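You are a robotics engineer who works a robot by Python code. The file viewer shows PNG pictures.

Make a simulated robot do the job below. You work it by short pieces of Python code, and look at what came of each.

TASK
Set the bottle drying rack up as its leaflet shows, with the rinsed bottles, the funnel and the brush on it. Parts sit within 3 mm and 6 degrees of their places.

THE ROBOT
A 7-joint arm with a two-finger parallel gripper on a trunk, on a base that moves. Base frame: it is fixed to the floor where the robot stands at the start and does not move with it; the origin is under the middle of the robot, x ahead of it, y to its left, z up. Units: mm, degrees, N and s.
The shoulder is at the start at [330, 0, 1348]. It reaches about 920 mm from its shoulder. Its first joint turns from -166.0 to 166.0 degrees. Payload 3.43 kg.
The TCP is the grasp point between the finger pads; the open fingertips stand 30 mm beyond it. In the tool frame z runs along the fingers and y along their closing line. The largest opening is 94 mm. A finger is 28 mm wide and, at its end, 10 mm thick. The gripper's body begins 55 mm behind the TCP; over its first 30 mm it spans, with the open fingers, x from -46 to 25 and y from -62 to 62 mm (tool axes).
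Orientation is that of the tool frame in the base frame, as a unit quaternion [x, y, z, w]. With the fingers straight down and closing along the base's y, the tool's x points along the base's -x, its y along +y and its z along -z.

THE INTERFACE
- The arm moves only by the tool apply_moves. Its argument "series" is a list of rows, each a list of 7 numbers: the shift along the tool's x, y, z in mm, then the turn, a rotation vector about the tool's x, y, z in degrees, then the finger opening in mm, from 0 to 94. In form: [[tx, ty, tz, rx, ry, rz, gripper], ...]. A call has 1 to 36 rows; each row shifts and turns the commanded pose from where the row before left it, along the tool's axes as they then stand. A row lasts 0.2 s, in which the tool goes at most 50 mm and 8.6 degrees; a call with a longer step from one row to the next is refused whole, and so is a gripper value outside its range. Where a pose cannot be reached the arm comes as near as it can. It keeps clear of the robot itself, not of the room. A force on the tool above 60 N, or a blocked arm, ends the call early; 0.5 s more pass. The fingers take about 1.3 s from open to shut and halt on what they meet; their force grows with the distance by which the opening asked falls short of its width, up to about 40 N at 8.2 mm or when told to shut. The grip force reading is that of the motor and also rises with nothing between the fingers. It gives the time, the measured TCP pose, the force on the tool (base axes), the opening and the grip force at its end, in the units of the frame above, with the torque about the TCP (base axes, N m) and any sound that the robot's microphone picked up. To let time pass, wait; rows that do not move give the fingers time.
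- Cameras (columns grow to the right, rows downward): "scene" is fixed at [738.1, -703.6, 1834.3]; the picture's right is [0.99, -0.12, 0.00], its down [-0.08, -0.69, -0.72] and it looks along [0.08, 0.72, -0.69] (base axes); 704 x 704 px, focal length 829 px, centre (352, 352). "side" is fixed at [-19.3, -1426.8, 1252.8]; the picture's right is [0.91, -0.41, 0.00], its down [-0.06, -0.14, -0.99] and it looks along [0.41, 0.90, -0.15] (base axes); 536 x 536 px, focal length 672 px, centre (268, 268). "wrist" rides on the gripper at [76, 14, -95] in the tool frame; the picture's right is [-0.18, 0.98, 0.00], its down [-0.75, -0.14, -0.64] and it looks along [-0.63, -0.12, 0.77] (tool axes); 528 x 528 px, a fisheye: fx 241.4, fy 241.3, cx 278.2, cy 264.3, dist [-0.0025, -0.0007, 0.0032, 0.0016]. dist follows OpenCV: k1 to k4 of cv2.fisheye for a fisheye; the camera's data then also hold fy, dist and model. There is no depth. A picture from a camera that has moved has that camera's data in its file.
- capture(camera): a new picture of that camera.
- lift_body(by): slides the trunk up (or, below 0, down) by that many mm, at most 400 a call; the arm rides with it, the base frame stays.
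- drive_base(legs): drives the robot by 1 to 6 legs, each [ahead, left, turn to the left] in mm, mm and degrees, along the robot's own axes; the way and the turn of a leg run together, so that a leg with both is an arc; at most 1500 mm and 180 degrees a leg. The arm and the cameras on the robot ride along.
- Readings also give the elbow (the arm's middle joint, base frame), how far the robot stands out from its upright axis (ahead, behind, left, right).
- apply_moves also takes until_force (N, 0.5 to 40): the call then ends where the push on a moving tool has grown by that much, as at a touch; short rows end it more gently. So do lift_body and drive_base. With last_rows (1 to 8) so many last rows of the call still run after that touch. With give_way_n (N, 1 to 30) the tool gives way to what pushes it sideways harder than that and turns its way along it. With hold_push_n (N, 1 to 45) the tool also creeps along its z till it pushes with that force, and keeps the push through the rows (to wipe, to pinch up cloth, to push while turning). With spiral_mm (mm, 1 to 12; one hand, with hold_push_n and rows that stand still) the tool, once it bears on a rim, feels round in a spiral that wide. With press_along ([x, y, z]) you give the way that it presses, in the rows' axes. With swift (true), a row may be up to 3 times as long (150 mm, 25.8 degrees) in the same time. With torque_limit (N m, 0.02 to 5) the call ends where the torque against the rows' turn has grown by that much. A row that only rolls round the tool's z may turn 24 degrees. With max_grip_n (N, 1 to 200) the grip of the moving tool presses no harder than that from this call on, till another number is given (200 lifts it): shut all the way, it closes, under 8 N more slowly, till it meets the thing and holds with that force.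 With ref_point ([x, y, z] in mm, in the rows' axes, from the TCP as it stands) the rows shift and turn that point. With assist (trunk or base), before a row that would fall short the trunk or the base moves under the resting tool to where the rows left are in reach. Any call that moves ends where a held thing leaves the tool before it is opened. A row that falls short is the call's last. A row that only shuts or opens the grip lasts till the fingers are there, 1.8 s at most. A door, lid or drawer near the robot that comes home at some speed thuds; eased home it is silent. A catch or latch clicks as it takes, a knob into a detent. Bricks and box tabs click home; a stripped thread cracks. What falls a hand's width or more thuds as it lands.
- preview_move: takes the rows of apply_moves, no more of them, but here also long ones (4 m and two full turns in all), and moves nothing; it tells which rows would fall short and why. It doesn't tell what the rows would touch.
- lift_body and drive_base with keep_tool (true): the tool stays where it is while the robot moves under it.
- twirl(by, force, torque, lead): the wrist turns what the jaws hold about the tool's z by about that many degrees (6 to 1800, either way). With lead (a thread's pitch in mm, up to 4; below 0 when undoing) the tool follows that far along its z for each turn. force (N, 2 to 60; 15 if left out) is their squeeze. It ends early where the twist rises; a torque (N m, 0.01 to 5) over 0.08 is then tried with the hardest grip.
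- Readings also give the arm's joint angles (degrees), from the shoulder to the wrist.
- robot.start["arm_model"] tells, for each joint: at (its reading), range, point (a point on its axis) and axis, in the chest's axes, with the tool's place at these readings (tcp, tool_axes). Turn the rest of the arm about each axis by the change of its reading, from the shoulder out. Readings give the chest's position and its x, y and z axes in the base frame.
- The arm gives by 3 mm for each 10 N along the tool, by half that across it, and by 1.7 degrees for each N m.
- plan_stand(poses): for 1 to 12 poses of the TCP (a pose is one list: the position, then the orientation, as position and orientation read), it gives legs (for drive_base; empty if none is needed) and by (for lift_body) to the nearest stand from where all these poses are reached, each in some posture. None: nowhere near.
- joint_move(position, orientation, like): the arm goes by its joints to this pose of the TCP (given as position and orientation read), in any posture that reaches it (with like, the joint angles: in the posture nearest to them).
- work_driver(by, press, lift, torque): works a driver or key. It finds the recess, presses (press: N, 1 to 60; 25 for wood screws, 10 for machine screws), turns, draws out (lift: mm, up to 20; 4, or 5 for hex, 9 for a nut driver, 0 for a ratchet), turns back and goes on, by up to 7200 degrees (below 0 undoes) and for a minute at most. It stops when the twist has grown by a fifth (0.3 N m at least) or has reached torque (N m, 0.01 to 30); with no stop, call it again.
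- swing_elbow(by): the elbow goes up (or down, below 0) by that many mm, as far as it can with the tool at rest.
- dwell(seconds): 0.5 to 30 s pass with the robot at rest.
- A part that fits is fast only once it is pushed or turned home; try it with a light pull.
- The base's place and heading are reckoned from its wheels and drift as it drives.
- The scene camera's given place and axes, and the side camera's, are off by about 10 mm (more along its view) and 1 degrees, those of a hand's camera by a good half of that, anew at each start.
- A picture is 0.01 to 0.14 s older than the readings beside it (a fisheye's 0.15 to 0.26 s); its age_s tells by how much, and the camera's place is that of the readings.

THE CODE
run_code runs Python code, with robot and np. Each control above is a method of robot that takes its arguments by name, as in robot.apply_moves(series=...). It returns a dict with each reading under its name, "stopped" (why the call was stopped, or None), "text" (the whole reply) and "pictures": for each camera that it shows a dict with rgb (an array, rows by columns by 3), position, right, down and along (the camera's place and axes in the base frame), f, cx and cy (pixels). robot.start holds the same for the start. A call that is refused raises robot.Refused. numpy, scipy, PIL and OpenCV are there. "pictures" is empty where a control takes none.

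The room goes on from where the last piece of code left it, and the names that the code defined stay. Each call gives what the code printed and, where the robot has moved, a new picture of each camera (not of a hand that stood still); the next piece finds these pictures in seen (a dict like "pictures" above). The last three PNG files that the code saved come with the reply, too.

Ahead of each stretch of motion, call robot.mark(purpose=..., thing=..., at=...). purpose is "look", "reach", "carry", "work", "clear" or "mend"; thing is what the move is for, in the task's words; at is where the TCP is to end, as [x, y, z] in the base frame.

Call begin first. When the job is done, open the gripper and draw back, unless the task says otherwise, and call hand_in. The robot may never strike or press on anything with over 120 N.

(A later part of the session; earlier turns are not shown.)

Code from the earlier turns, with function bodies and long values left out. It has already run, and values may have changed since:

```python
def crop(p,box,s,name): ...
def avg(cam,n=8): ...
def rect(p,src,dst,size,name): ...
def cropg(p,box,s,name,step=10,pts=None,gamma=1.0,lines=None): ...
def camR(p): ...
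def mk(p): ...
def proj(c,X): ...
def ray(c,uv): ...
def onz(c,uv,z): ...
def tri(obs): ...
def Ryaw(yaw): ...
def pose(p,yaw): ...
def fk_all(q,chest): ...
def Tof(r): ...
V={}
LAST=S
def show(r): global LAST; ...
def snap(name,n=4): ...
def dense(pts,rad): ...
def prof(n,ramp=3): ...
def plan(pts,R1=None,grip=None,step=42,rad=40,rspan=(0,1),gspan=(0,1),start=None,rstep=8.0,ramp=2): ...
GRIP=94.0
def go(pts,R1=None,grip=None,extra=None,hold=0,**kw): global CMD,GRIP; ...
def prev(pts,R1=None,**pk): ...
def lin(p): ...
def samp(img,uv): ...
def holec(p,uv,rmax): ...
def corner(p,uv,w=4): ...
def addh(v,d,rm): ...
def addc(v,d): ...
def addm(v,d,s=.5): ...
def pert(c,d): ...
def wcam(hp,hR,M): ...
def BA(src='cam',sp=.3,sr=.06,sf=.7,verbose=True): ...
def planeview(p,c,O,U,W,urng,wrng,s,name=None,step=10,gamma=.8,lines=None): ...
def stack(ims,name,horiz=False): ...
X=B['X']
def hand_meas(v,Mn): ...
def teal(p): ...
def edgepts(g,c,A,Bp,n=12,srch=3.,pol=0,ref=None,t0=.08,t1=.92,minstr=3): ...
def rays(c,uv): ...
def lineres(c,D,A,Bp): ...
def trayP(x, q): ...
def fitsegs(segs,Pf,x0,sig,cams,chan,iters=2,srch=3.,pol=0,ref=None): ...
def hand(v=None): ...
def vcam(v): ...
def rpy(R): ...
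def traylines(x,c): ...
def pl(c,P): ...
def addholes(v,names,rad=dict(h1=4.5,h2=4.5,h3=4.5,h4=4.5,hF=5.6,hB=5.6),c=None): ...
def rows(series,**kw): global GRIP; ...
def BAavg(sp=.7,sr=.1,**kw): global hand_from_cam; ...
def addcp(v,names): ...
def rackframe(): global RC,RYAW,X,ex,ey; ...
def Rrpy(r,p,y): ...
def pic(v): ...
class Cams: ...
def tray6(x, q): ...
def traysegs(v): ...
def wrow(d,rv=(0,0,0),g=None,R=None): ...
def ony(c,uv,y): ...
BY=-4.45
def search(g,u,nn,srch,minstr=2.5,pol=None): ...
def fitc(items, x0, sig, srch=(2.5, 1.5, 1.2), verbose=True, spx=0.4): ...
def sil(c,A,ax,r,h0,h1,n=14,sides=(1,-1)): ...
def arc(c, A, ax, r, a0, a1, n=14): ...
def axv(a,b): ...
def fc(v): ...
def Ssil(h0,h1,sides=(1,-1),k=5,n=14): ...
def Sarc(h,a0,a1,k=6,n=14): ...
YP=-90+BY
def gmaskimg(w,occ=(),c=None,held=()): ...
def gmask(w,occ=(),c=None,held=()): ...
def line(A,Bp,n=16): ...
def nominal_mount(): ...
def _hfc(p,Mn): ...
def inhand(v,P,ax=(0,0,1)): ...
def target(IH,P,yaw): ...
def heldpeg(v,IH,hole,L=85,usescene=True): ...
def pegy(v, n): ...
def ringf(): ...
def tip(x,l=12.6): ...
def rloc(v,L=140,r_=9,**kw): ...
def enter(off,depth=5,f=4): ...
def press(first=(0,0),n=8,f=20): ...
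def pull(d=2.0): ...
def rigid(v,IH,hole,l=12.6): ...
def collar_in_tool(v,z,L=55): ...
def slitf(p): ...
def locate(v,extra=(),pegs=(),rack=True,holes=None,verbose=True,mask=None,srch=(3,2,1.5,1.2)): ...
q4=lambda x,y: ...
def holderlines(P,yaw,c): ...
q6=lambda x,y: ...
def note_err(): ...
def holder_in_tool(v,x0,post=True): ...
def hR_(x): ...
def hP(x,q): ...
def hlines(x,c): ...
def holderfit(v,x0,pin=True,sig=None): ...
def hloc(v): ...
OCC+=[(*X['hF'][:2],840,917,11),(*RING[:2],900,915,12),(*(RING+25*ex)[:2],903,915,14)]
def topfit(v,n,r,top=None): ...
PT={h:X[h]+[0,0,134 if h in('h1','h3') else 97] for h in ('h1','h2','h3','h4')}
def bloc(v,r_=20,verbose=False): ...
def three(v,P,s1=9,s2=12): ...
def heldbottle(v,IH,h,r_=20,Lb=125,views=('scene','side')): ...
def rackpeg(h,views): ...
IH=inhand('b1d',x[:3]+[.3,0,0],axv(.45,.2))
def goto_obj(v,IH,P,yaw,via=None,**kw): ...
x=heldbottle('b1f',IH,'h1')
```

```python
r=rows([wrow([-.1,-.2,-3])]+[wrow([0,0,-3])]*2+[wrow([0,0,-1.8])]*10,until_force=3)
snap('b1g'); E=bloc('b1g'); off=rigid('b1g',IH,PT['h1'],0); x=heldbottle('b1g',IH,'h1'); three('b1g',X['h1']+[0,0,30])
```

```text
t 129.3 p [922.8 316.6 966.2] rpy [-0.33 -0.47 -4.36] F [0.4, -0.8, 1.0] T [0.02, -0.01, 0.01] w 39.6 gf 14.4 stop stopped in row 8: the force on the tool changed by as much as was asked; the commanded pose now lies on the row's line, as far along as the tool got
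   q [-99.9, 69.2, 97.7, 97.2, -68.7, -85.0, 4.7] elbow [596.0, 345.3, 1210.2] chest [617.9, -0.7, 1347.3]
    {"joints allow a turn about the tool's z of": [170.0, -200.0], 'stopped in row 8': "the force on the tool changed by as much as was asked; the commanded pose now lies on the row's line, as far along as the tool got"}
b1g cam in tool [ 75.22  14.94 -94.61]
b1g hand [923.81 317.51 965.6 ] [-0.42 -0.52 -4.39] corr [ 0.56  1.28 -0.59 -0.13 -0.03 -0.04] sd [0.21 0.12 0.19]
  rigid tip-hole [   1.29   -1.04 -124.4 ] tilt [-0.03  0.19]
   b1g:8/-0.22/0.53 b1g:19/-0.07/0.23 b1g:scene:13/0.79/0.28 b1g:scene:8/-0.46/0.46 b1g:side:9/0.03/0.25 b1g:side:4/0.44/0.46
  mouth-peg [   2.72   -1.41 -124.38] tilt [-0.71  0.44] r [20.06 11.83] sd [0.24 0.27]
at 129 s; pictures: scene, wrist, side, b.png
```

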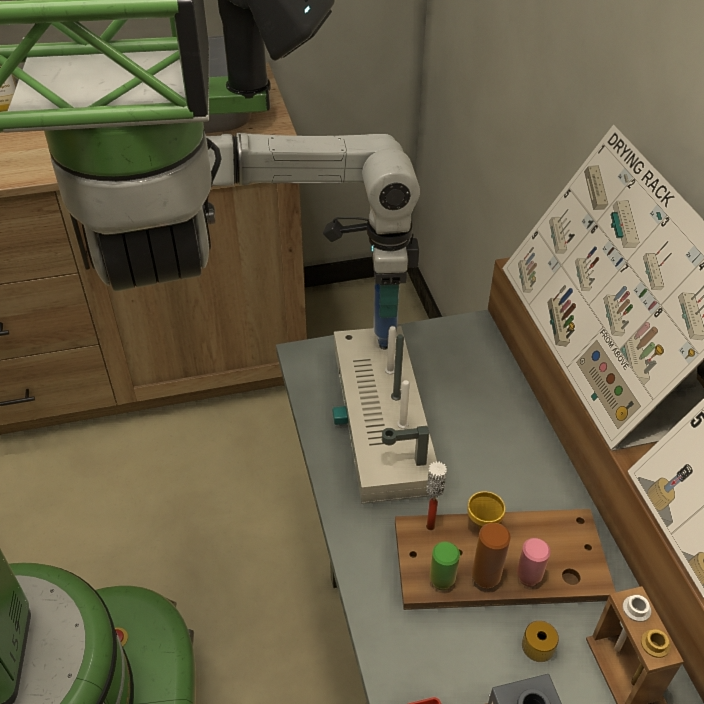

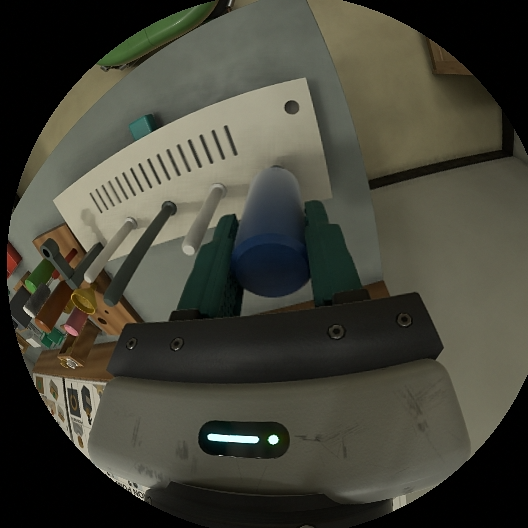

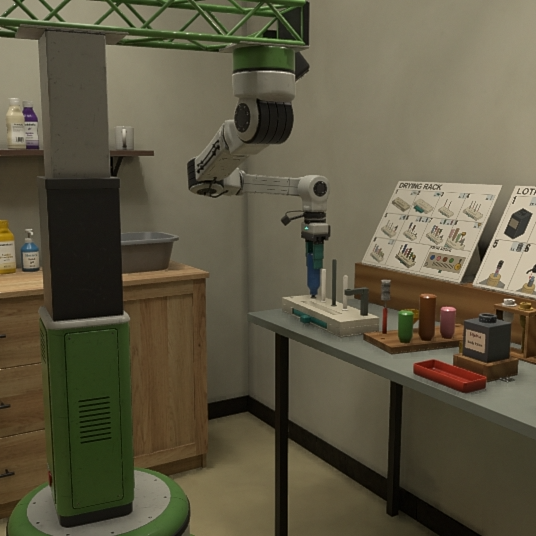

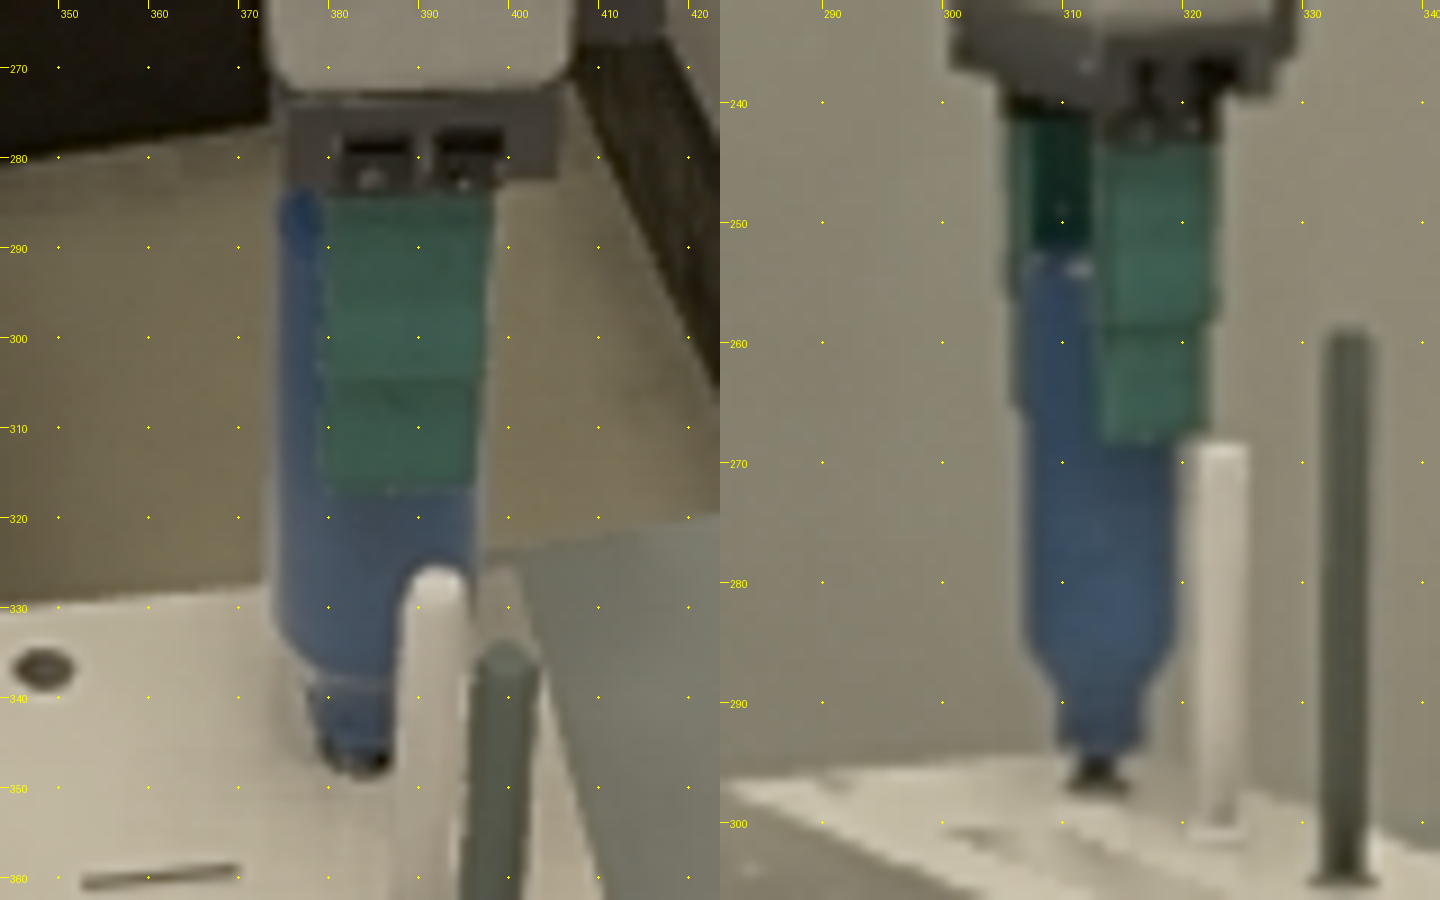

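```python
OCC+=[(*X['h1'][:2],850,978,21)]
robot.mark(purpose='clear',thing='blue bottle',at=[923,318,1030])
r=rows([wrow([0,0,0],g=56)])
hp,hR=hand('b1g'); q=X['brown']
robot.mark(purpose='reach',thing='brown bottle',at=[q[0],q[1],914])
r=go([[hp[0],hp[1],1055],[q[0],q[1],1020],[q[0],q[1],972]],Ryaw(BY),grip=58,start=(hp,hR),rad=[(32,55),(60,30)],step=45,ramp=2,rspan=(.2,.8),gspan=(.2,.7))
snap('b2a'); c2,E=topfit('b2a','brown',20)
three('b2a',X['h1']+[0,0,30])
```

```text
t 130.1 p [922.9 316.8 965.8] rpy [-0.33 -0.47 -4.36] F [0.3, -0.6, 0.5] T [0.01, 0.0, 0.01] w 55.4 gf 0.0 stop None
   q [-99.9, 69.2, 97.7, 97.1, -68.7, -85.0, 4.8] elbow [596.0, 345.3, 1210.2] chest [618.0, -0.7, 1347.3]
    {'mean force': [0.07, -0.23, 0.2], "joints allow a turn about the tool's z of": [170.0, -200.0]}
t 133.6 p [ 995.1 -133.3  970.8] rpy [ 0.22  0.12 -4.36] F [-0.6, 0.0, -0.4] T [0.01, -0.01, 0.03] w 58.6 gf 0.1 stop None
   q [-40.0, 62.0, 94.1, 106.0, -61.9, -94.3, -61.8] elbow [890.9, 180.7, 1167.4] chest [617.0, -0.6, 1347.2]
    {"joints allow a turn about the tool's z of": [240.0, -120.0]}
   rows 15 miss [-1.04 -0.55 -1.2 ] [0.23 0.11 0.09]
b2a cam in tool [ 76.2   15.94 -93.37]
   b2a:34/0.01/0.35 b2a:11/0.12/0.55
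brown seen at [ 996.96 -132.89   20.18] shift [ 0.82 -0.14]
at 134 s; pictures: scene, wrist, side, b.png
```

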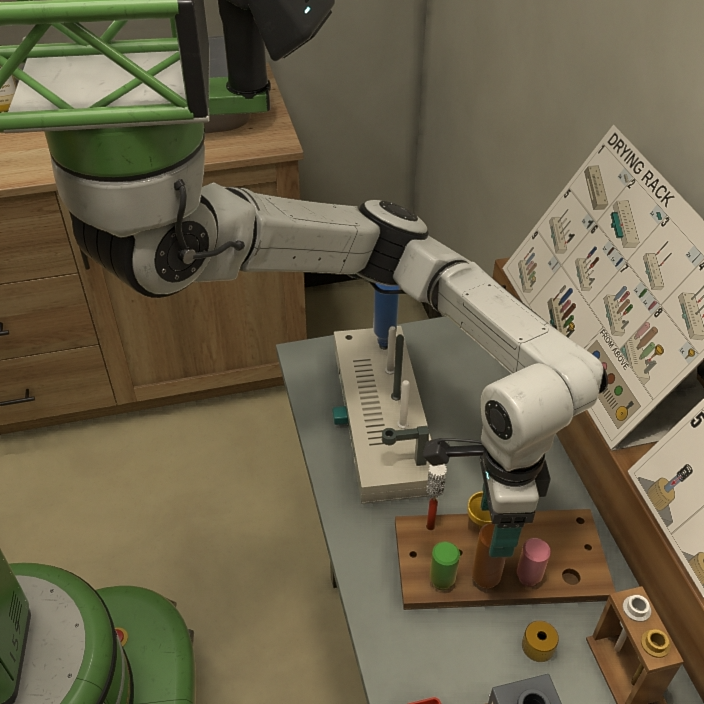

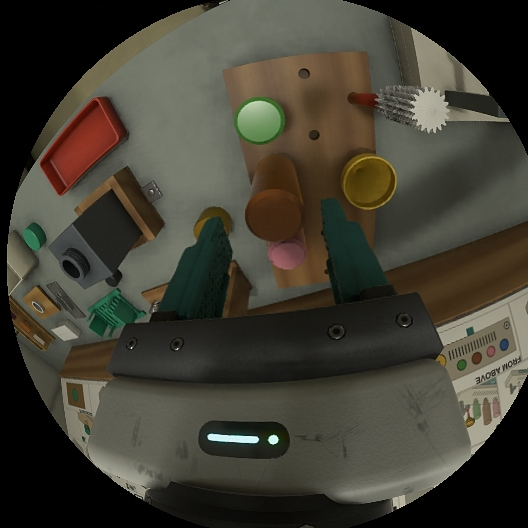

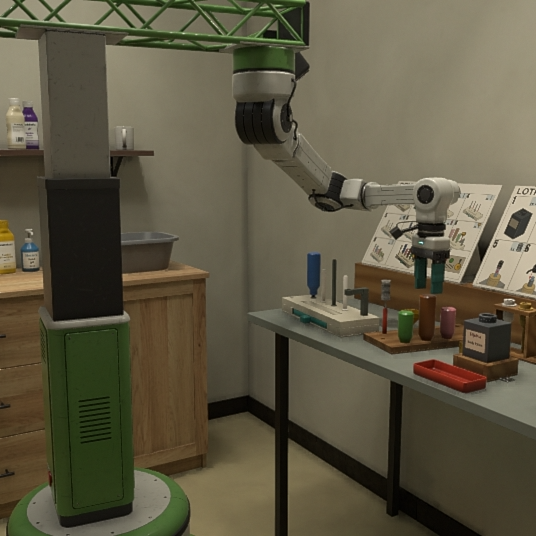

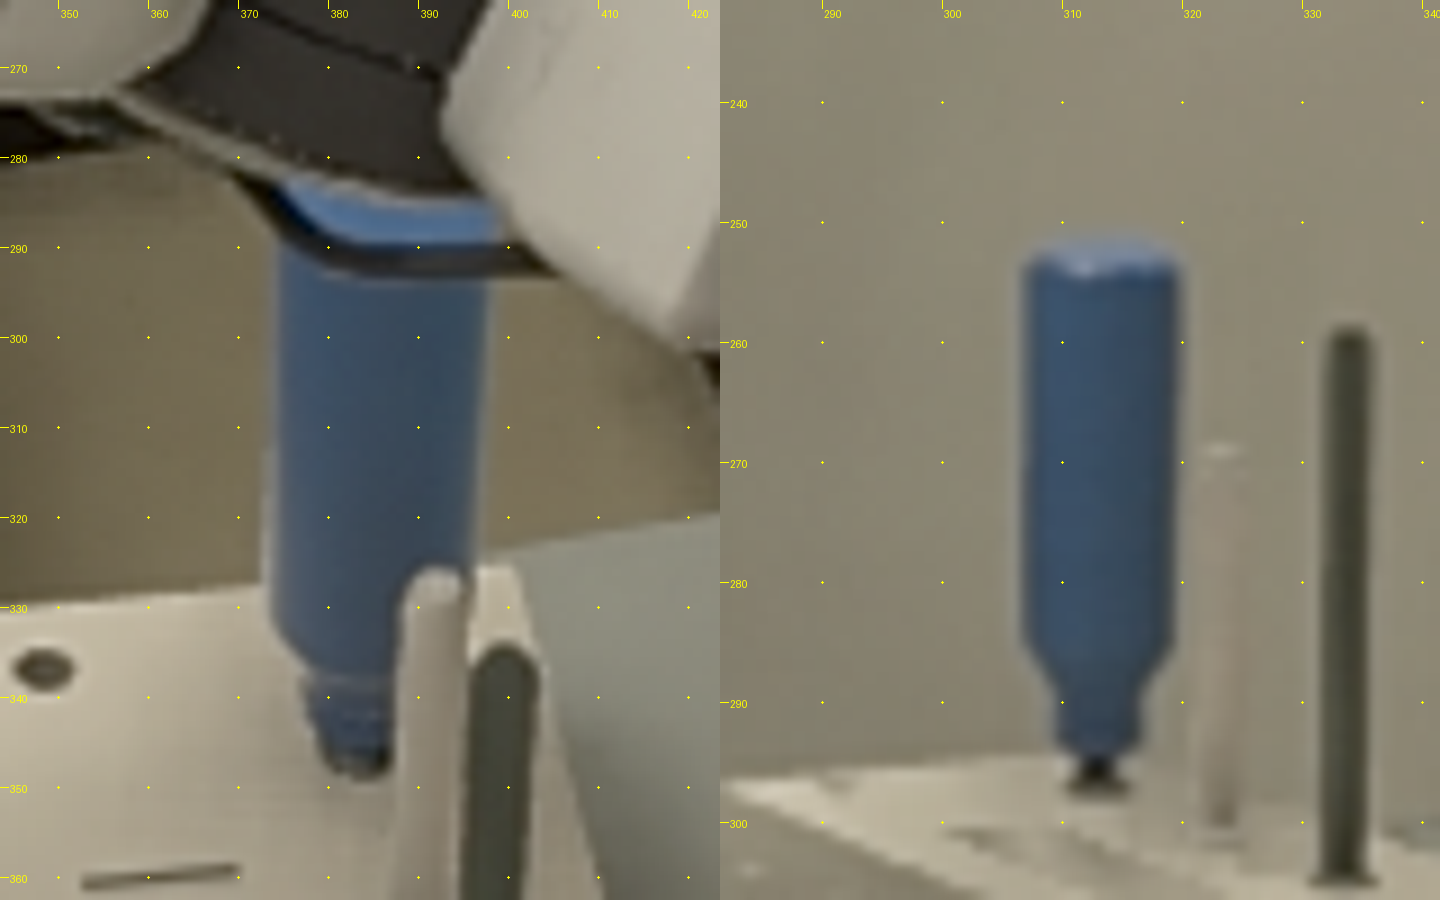

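```python
tg=np.r_[c2,915]
r=go([tg+[0,0,35],tg],Ryaw(BY),grip=58,start=hand('b2a'),step=22,rad=10)
snap('b2b'); c2,E=topfit('b2b','brown',20); hp,hR=hand('b2b'); o=hR.inv().apply(np.r_[c2,hp[2]-10]-hp); print(o)
assert abs(o[1])<6 and abs(o[0])<6
r=rows([[o[0]*.7,o[1]*.9,0,0,0,0,49],[0,0,0,0,0,0,0]])
snap('b2c'); c2,E=topfit('b2c','brown',20); hp,hR=hand('b2c'); assert 37<r['width']<42
IH=inhand('b2c',np.r_[c2-[.8,0],800.5],axv(.35,0)); print(IH)
PT3=PT['h3']+[1.1,1.9,0]
tp,tR=target(IH,PT3+[0,0,13],BY); print(tp,rpy(tR))
path=[[hp[0],hp[1],1095],[tp[0]+5,tp[1]-15,1135],tp]
rw,_=plan(path,tR,start=(hp,hR),rad=[(80,70),(60,25)],step=42,ramp=3); t=robot.preview_move(series=rw)['text']; print(t); assert t.startswith('every row')
robot.mark(purpose='carry',thing='brown bottle',at=(tp-[0,0,137]).tolist())
r=go(path,tR,start=(hp,hR),rad=[(80,70),(60,25)],step=42,ramp=3)
snap('b2d'); E=bloc('b2d',verbose=True); off=rigid('b2d',IH,PT['h3'],0); x=heldbottle('b2d',IH,'h3')
cropg(pic('b2d'),(120,70,420,320),4.5,'a.png',step=0,gamma=.8,pts=E); three('b2d',PT['h3'])
```

```text
t 134.9 p [ 997.5 -132.2  915.3] rpy [ 0.22  0.12 -4.36] F [0.2, 0.0, -0.4] T [0.04, -0.01, -0.02] w 58.6 gf 0.1 stop None
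   q [-40.6, 58.5, 98.6, 101.0, -57.5, -88.8, -58.9] elbow [882.9, 174.2, 1148.1] chest [616.4, -1.5, 1346.5]
    {"joints allow a turn about the tool's z of": [240.0, -140.0]}
   rows 4 miss [0.54 0.69 0.3 ] [0.23 0.11 0.09]
b2b cam in tool [ 76.52  16.12 -94.57]
   b2b:29/-0.02/0.30 b2b:13/0.43/0.60
brown seen at [ 997.45 -132.62   20.19] shift [1.31 0.13]
[-0.19 -0.58 10.  ]
t 136.7 p [ 997.9 -132.3  915.1] rpy [-0.    0.11 -4.47] F [-0.4, 0.3, 0.9] T [0.01, 0.01, 0.01] w 39.6 gf 15.5 stop None
   q [-40.7, 58.5, 98.4, 101.1, -57.4, -88.8, -58.8] elbow [881.3, 173.1, 1151.9] chest [616.5, -1.5, 1346.5]
    {"joints allow a turn about the tool's z of": [240.0, -140.0]}
b2c cam in tool [ 76.93  15.46 -95.35]
   b2c:20/-0.03/0.24 b2c:2/0.50/0.33
brown seen at [ 997.26 -132.4    20.06] shift [1.12 0.35]
(array([  0.91,  -0.38, 114.98]), array([-0.,  0., -1.]))
[ 925.97  199.45 1102.52] [ 0.1  -0.26 -4.45]
every row is in reach
t 140.3 p [ 923.6  201.5 1103. ] rpy [-0.11 -0.23 -4.47] F [-0.5, -0.3, 0.0] T [0.06, 0.0, -0.04] w 39.6 gf 14.1 stop None
   q [-92.7, 79.7, 89.3, 118.2, -81.1, -95.2, -20.7] elbow [637.2, 367.2, 1279.4] chest [617.4, 0.3, 1347.3]
    {"joints allow a turn about the tool's z of": [140.0, -150.0]}
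   rows 16 miss [-2.37  2.05  0.48] [-0.21  0.04 -0.02]
b2d cam in tool [ 76.17  15.41 -93.44]
   b2d:24/0.03/0.08 b2d:5/0.20/0.04 b2d:11/-0.06/0.07 b2d:13/0.01/0.10 b2d:30/-0.02/0.10 b2d:96/-0.33/0.34
b2d hand [ 924.51  200.92 1102.93] [-0.13 -0.29 -4.55] corr [ 0.93 -0.51  0.54 -0.1  -0.05 -0.05] sd [0.4  0.36 0.23]
  rigid tip-hole [-0.33  2.9  13.41] tilt [-0.01  0.23]
   b2d:11/-0.09/0.18 b2d:16/-0.03/0.42 b2d:scene:15/0.23/0.56 b2d:scene:7/-0.13/0.34 b2d:side:10/0.41/0.21 b2d:side:4/0.09/0.19
  mouth-peg [-1.28  2.64 13.8 ] tilt [0.35 0.39] r [20.13 11.52] sd [0.18 0.19]
at 140 s; pictures: scene, wrist, side, a.png, b.png
```

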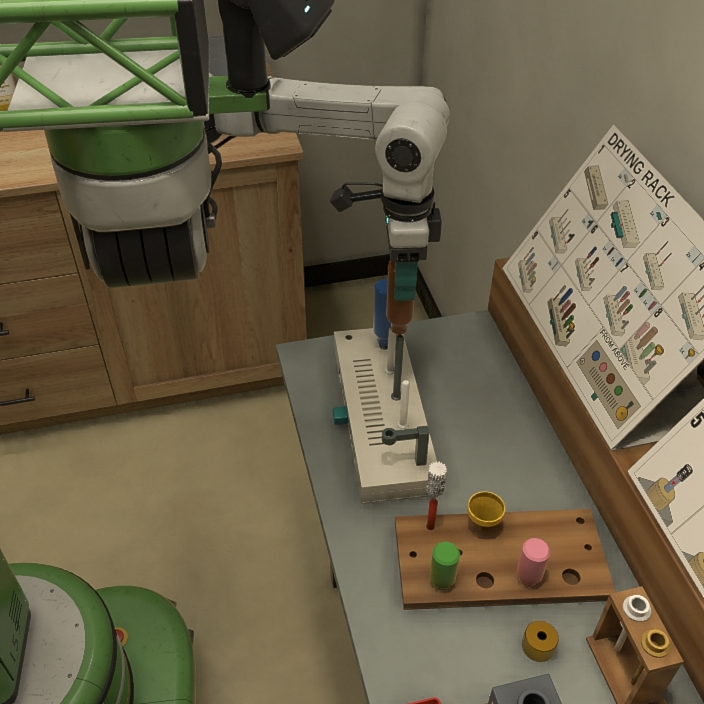

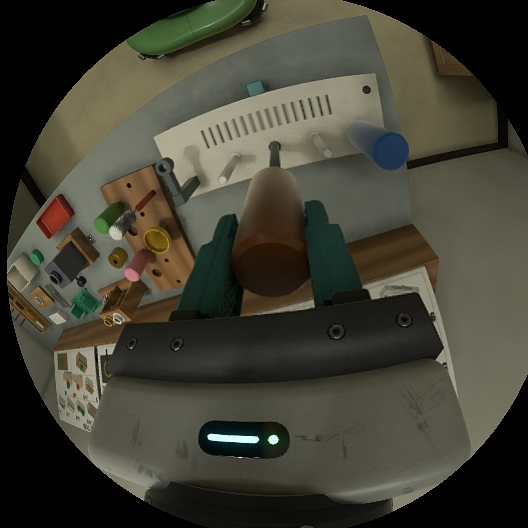

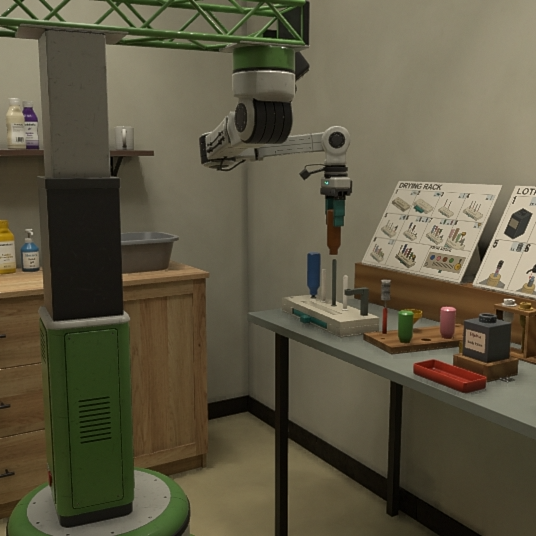

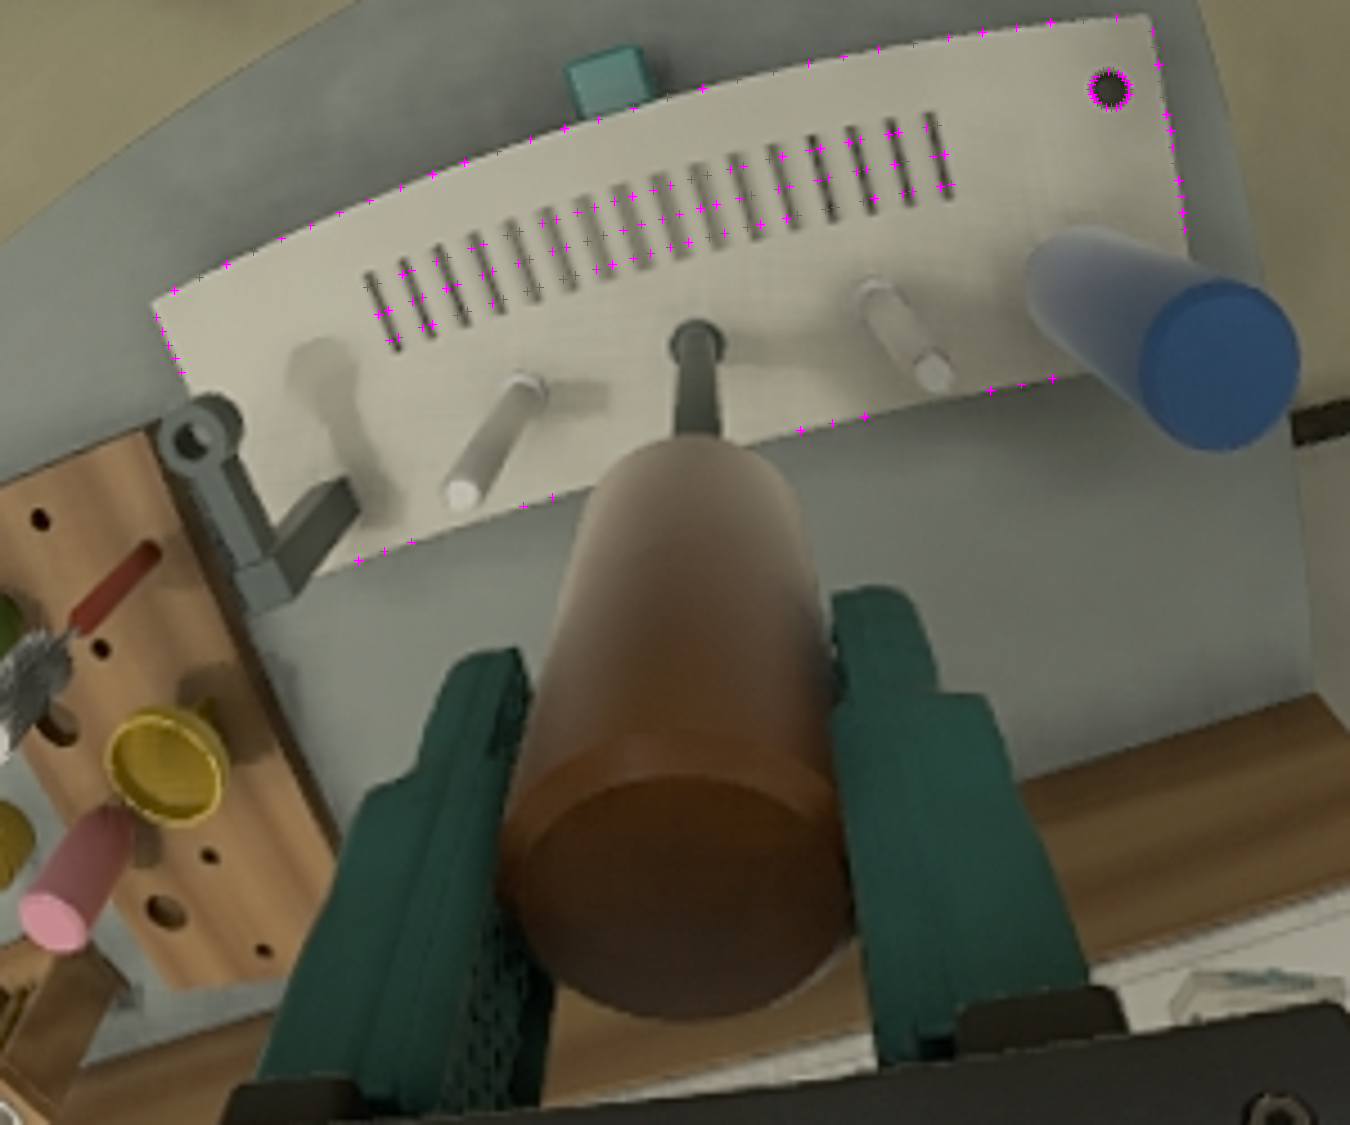

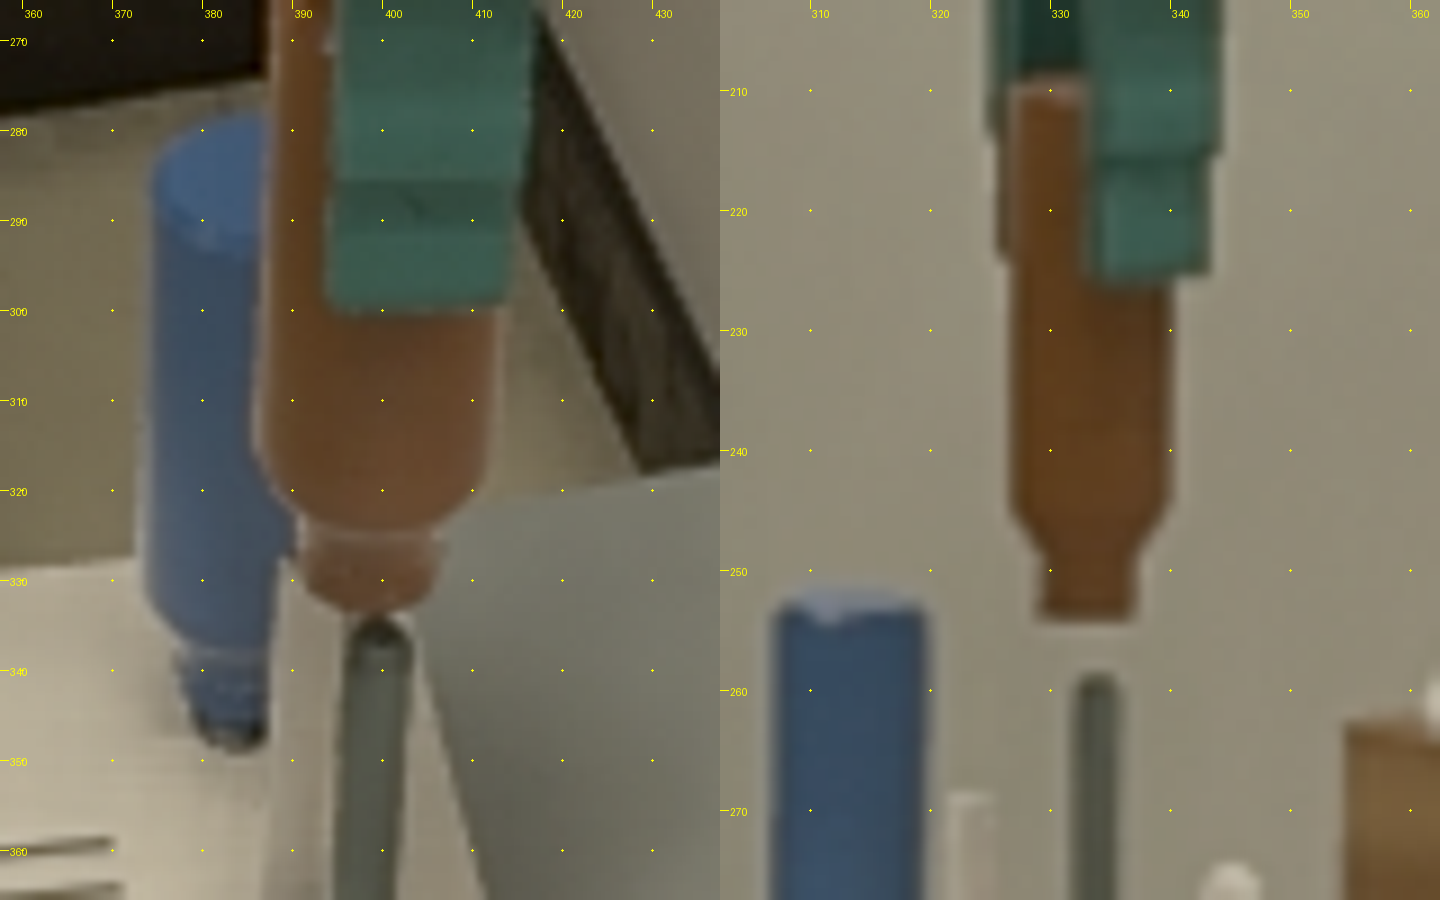

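```python
IH=inhand('b2d',x[:3]+[.2,0,0],axv(.3,.3))
r=goto_obj('b2d',IH,PT3-[0,0,13],BY,via=20,step=5,ramp=0,rad=3,rspan=(0,.35),until_force=3)
snap('b2e'); E=bloc('b2e'); off=rigid('b2e',IH,PT['h3'],0)
assert r['stopped'] is None and off[2]<-9
r=goto_obj('b2e',IH,PT['h3']+[.4,.7,-110],BY,step=18,ramp=2,rspan=(0,.3))
snap('b2f'); E=bloc('b2f'); off=rigid('b2f',IH,PT['h3'],0)
```

```text
t 141.9 p [ 927.7  199.1 1076. ] rpy [ 0.49 -0.78 -4.36] F [-0.4, -0.7, -0.2] T [-0.02, 0.0, 0.0] w 39.6 gf 14.7 stop None
   q [-92.5, 77.4, 92.0, 117.9, -77.2, -93.6, -20.8] elbow [636.0, 364.1, 1265.6] chest [617.4, 0.3, 1347.2]
    {"joints allow a turn about the tool's z of": [120.0, -160.0]}
   rows 6 miss [ 1.61 -0.48 -0.14] [ 0.28 -0.24  0.09]
b2e cam in tool [ 76.18  15.76 -94.22]
b2e hand [ 927.79  199.2  1076.81] [ 0.44 -0.77 -4.49] corr [ 0.13  0.15  1.01 -0.05  0.02 -0.06] sd [0.37 0.31 0.2 ]
  rigid tip-hole [  3.24   1.98 -12.33] tilt [-0.22 -0.23]
t 144.0 p [924.3 197.1 977.2] rpy [ 0.03 -0.69 -4.36] F [-0.8, 0.9, 0.4] T [-0.02, -0.04, 0.0] w 39.6 gf 15.1 stop None
   q [-94.3, 70.2, 102.3, 113.4, -66.8, -86.5, -17.4] elbow [631.0, 348.2, 1212.5] chest [617.2, -0.1, 1347.3]
    {"joints allow a turn about the tool's z of": [120.0, -170.0]}
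   rows 8 miss [-1.09 -1.28 -1.94] [-0.18 -0.1   0.09]
b2f cam in tool [ 76.35  16.5  -94.12]
b2f hand [923.62 197.59 977.49] [-0.12 -0.7  -4.51] corr [-0.59  0.22  0.53 -0.14  0.01 -0.06] sd [0.23 0.15 0.12]
  rigid tip-hole [  -1.16   -0.73 -111.65] tilt [-0.1   0.32]
at 144 s; pictures: scene, wrist, side
```

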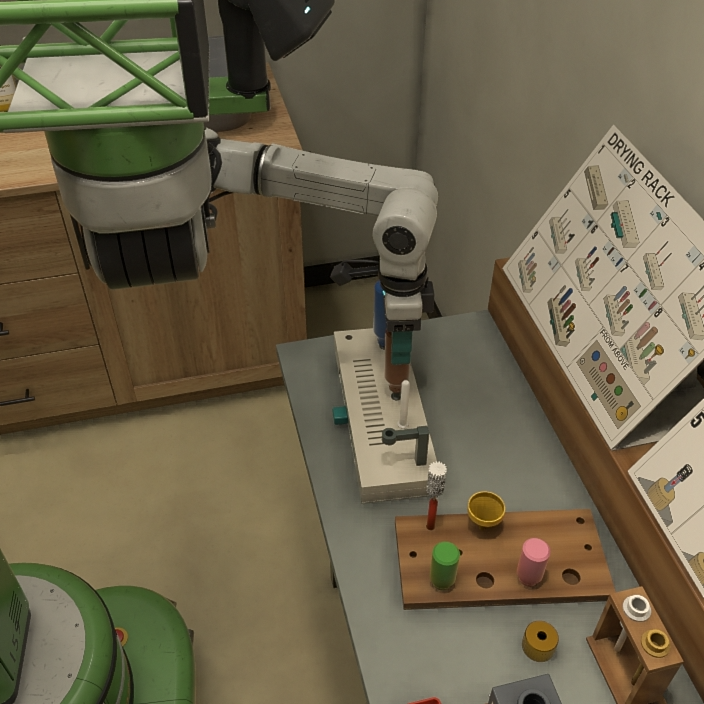

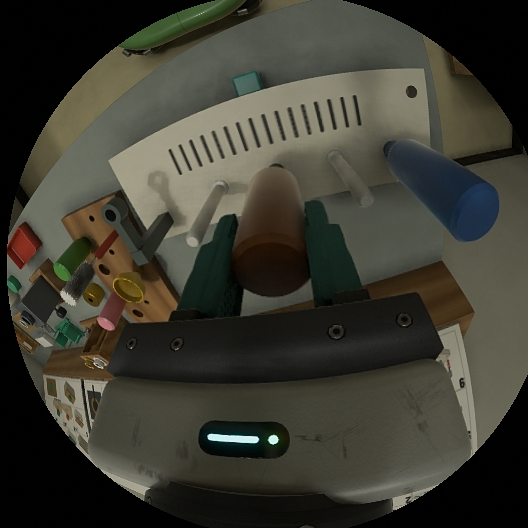

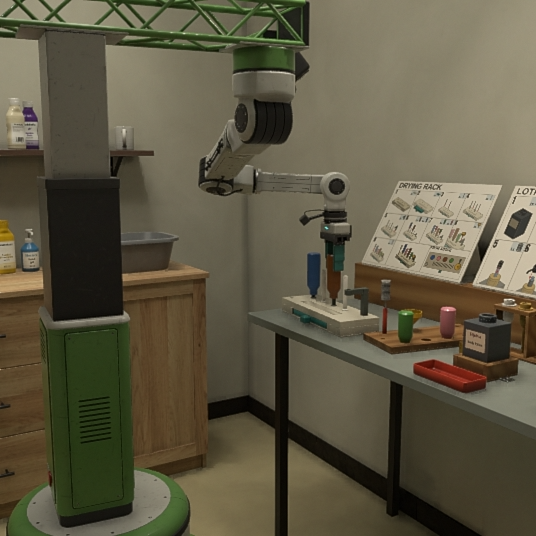

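```python
print(hand(None), GRIP)
print(IH)
print(OCC)
```

```text
(array([924.21, 197.37, 976.96]), Rotation.from_matrix(array([[-1.  ,  0.08,  0.01],
                            [ 0.08,  1.  , -0.  ],
                            [-0.01,  0.  , -1.  ]]))) 0.0
(array([  1.62,  -0.7 , 114.58]), array([-0.01,  0.  , -1.  ]))
[(np.float64(922.8602251586375), np.float64(317.5435154190052), 840, 976, 9), (np.float64(924.2789691545647), np.float64(197.36805490181075), 840, 976, 9), (np.float64(923.5614761036461), np.float64(257.4280833752752), 840, 938, 9), (np.float64(925.0946064788084), np.float64(137.32073988910014), 840, 938, 9), (np.float64(939.2859910525119), np.float64(60.405077350208416), 840, 917, 11), (np.float64(889.344899413103), np.float64(60.01234757862968), 900, 915, 12), (np.float64(914.3427404861325), np.float64(60.34089238160428), 903, 915, 14), (np.float64(923.0525329183068), np.float64(317.6366279789466), 850, 978, 21)]
at 144 s; pictures: none, as the robot has not moved
```

```python
robot.mark(purpose='carry',thing='brown bottle',at=[925.0,198.8,965.0])
r=rows([wrow([1.4,1.2,-3])]+[wrow([0,0,-3])]+[wrow([0,0,-1.8])]*10,until_force=3)
snap('b2g'); bloc('b2g'); rigid('b2g',IH,PT['h3'],l=0)
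three('b2g',np.r_[X['h3'][:2],880])
```

```text
t 145.9 p [925.9 199.1 965.6] rpy [ 0.03 -0.69 -4.36] F [-0.1, -0.4, 1.2] T [-0.02, 0.02, 0.0] w 39.6 gf 14.0 stop stopped in row 7: the force on the tool changed by as much as was asked; the commanded pose now lies on the row's line, as far along as the tool got
   q [-94.1, 69.3, 103.1, 112.1, -65.7, -85.7, -16.9] elbow [631.2, 345.1, 1207.0] chest [617.2, -0.1, 1347.3]
    {"joints allow a turn about the tool's z of": [120.0, -170.0], 'stopped in row 7': "the force on the tool changed by as much as was asked; the commanded pose now lies on the row's line, as far along as the tool got"}
b2g cam in tool [ 76.7   14.57 -94.32]
b2g hand [926.4  198.31 965.81] [-0.13 -0.76 -4.51] corr [ 0.84 -0.08  0.34 -0.15 -0.05 -0.04] sd [0.21 0.13 0.11]
  rigid tip-hole [   1.76   -0.05 -123.33] tilt [-0.17  0.34]
at 146 s; pictures: scene, wrist, side, b.png
```

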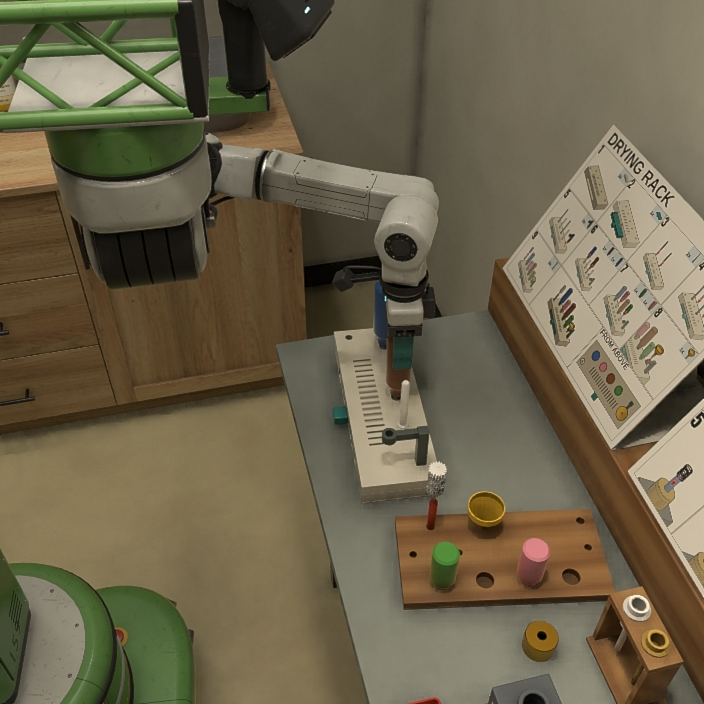

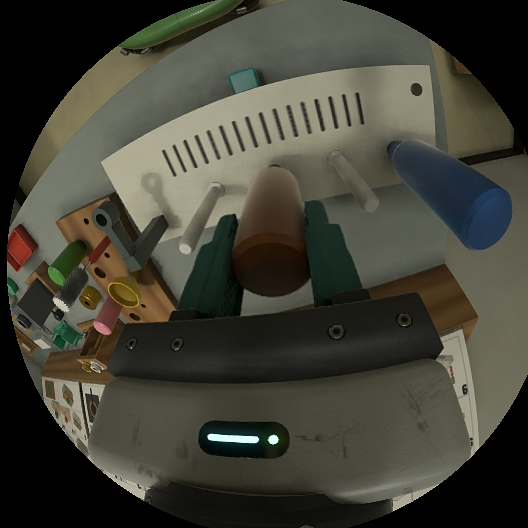

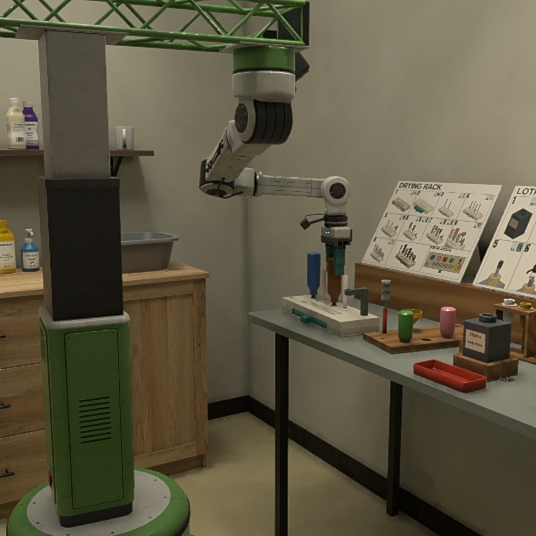

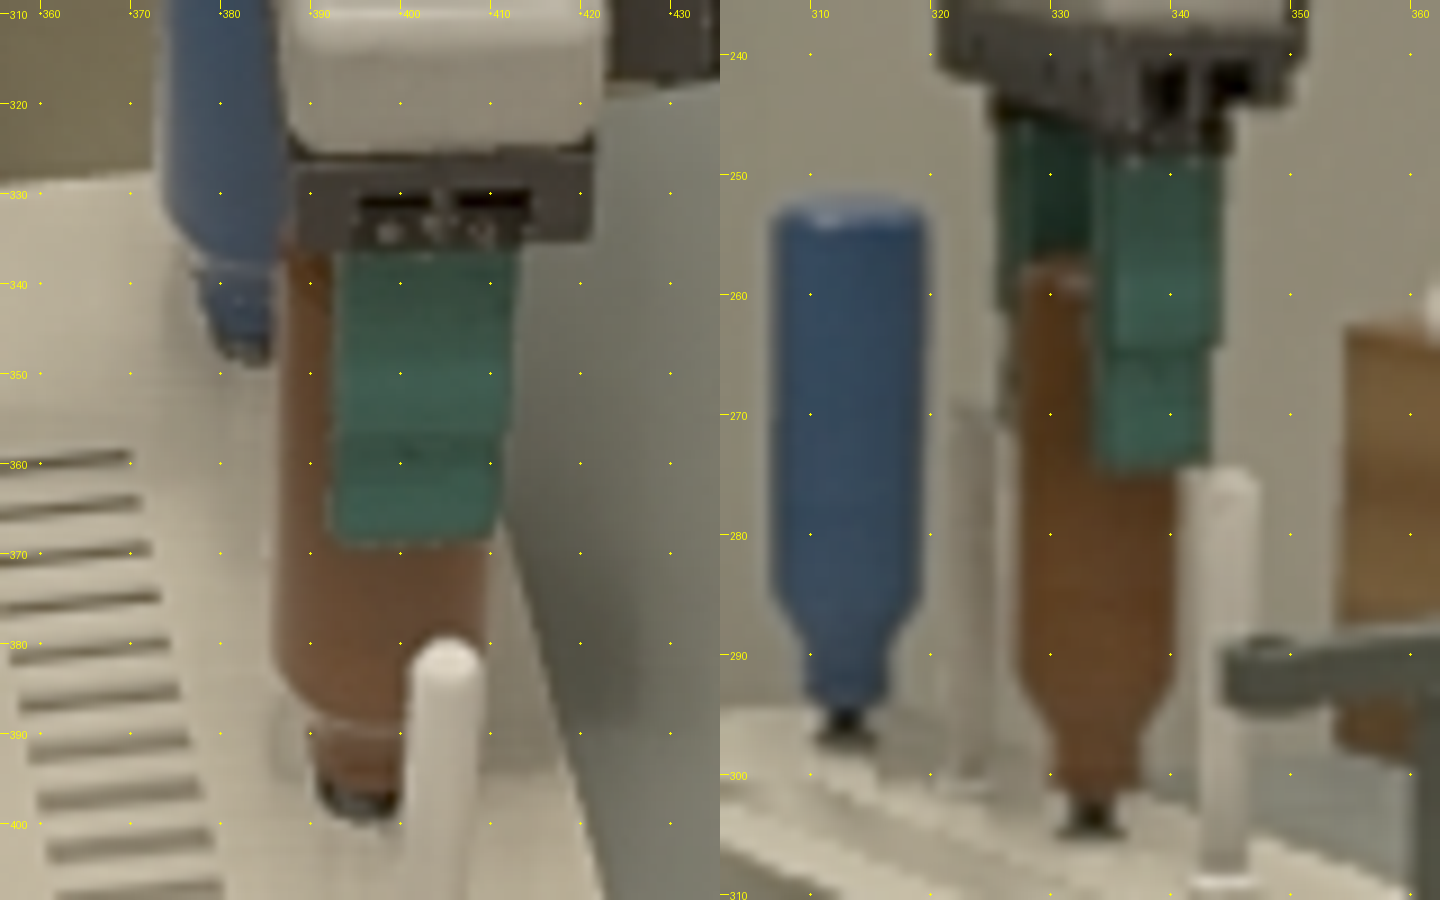

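```python
robot.mark(purpose='clear',thing='brown bottle',at=[926,198.5,1040])
r=rows([wrow([0,0,0],g=56)])
snap('b2h')
OCC.append((*X['h3'][:2],850,978,21))
print([k for k in X], X['pink'], YP)
```

```text
t 146.9 p [926.  199.3 965.2] rpy [ 0.03 -0.69 -4.36] F [0.2, 0.1, 1.1] T [0.03, 0.0, 0.0] w 55.6 gf 0.0 stop None
   q [-94.1, 69.2, 103.1, 112.0, -65.7, -85.6, -16.8] elbow [631.2, 345.1, 1207.0] chest [617.2, -0.1, 1347.3]
    {'mean force': [0.05, -0.11, 0.22], "joints allow a turn about the tool's z of": [120.0, -170.0]}
b2h cam in tool [ 76.7   14.47 -94.32]
['bBL', 'bBR', 'bFL', 'bFR', 'bFRb', 'bg1', 'bg2', 'blue', 'boardBL', 'boardBR', 'boardFL', 'boardFR', 'brown', 'brush', 'funnel', 'g1', 'g2', 'green', 'h1', 'h2', 'h3', 'h4', 'hB', 'hF', 'leafBL', 'leafBR', 'ledgeL', 'pink', 'ring', 'tableFL', 'w1', 'w2'] [1055.69 -137.    888.86] -94.45
at 147 s; pictures: scene, wrist, side
```

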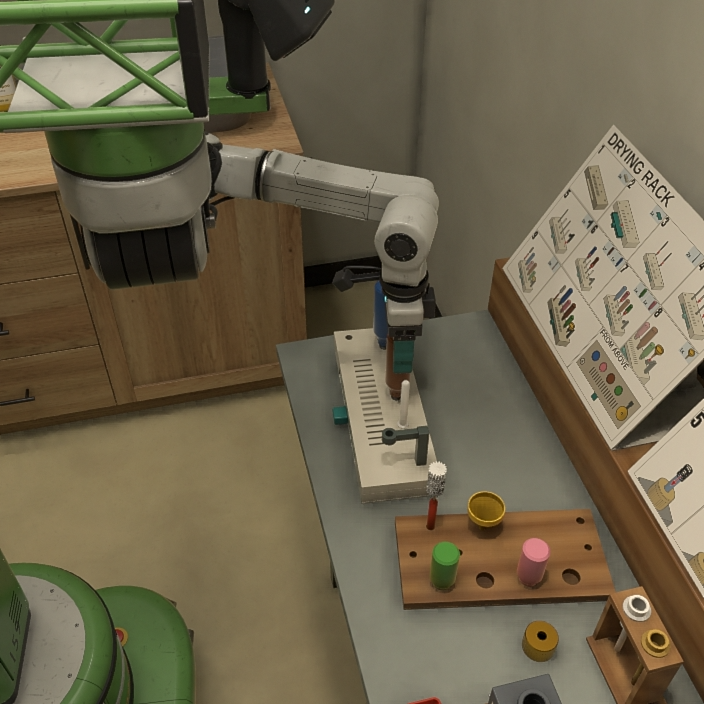

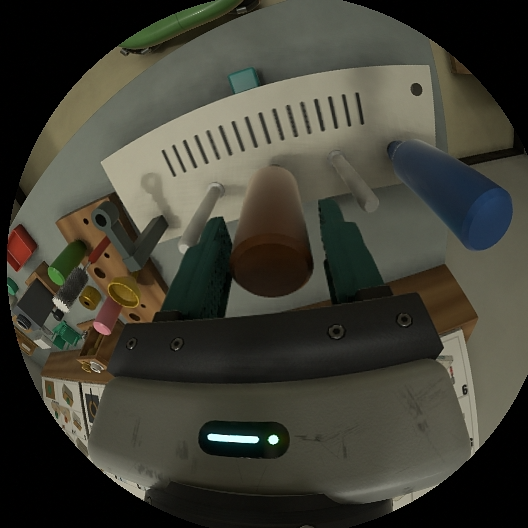

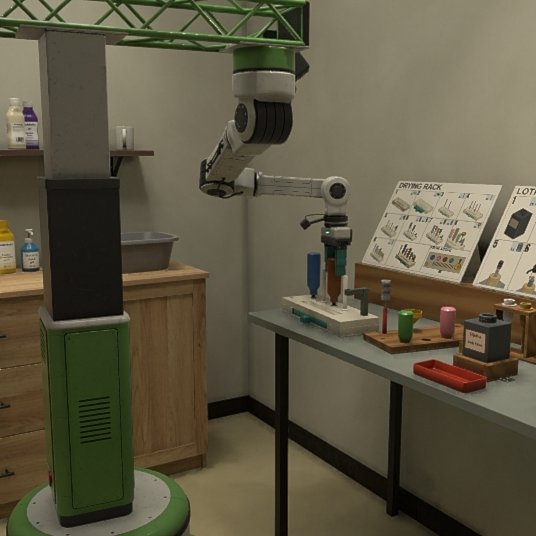

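```python
p,R=Tof(LAST)
q=X['pink']; tp=np.r_[q[:2],q[2]+46]
robot.mark(purpose='reach',thing='pink bottle',at=[float(q[0]),float(q[1]),float(q[2]-5)])
pts=[np.r_[p[:2],1060],np.r_[q[:2],1030],tp]
rw,tg=plan(pts,Ryaw(YP),grip=54,rad=[(35,60),(60,45)],rspan=(0.17,0.85))
print(len(rw)); print(robot.preview_move(series=rw)['text'][:400])
r=go(pts,Ryaw(YP),grip=54,rad=[(35,60),(60,45)],rspan=(0.17,0.85))
snap('b3a'); locate('b3a',mask=gmask(V['b3a']['w'],OCC,vcam('b3a')))
c1,E=topfit('b3a','pink',18)
```

```text
19
every row is in reach
t 151.2 p [1055.9 -135.8  935.1] rpy [ -0.15  -0.33 -94.46] F [-0.3, 0.6, -0.3] T [0.0, -0.01, -0.01] w 55.6 gf 0.0 stop None
   q [-33.8, 68.8, 100.2, 90.6, -68.6, -80.6, 33.8] elbow [920.8, 162.1, 1208.0] chest [617.3, -0.3, 1347.5]
    {"joints allow a turn about the tool's z of": [140.0, -230.0]}
   rows 19 miss [0.21 1.2  0.24] [-0.32  0.17 -0.01]
b3a cam in tool [ 76.8   13.89 -93.48]
   
b3a hand [1055.76 -136.23  934.5 ] [ -0.17  -0.3  -94.47] corr [0. 0. 0. 0. 0. 0.] sd [0.8 0.8 0.8]
   b3a:35/0.00/0.36 b3a:15/0.11/0.38
pink seen at [1056.46 -136.82   17.99] shift [0.77 0.17]
at 151 s; pictures: scene, wrist, side
```

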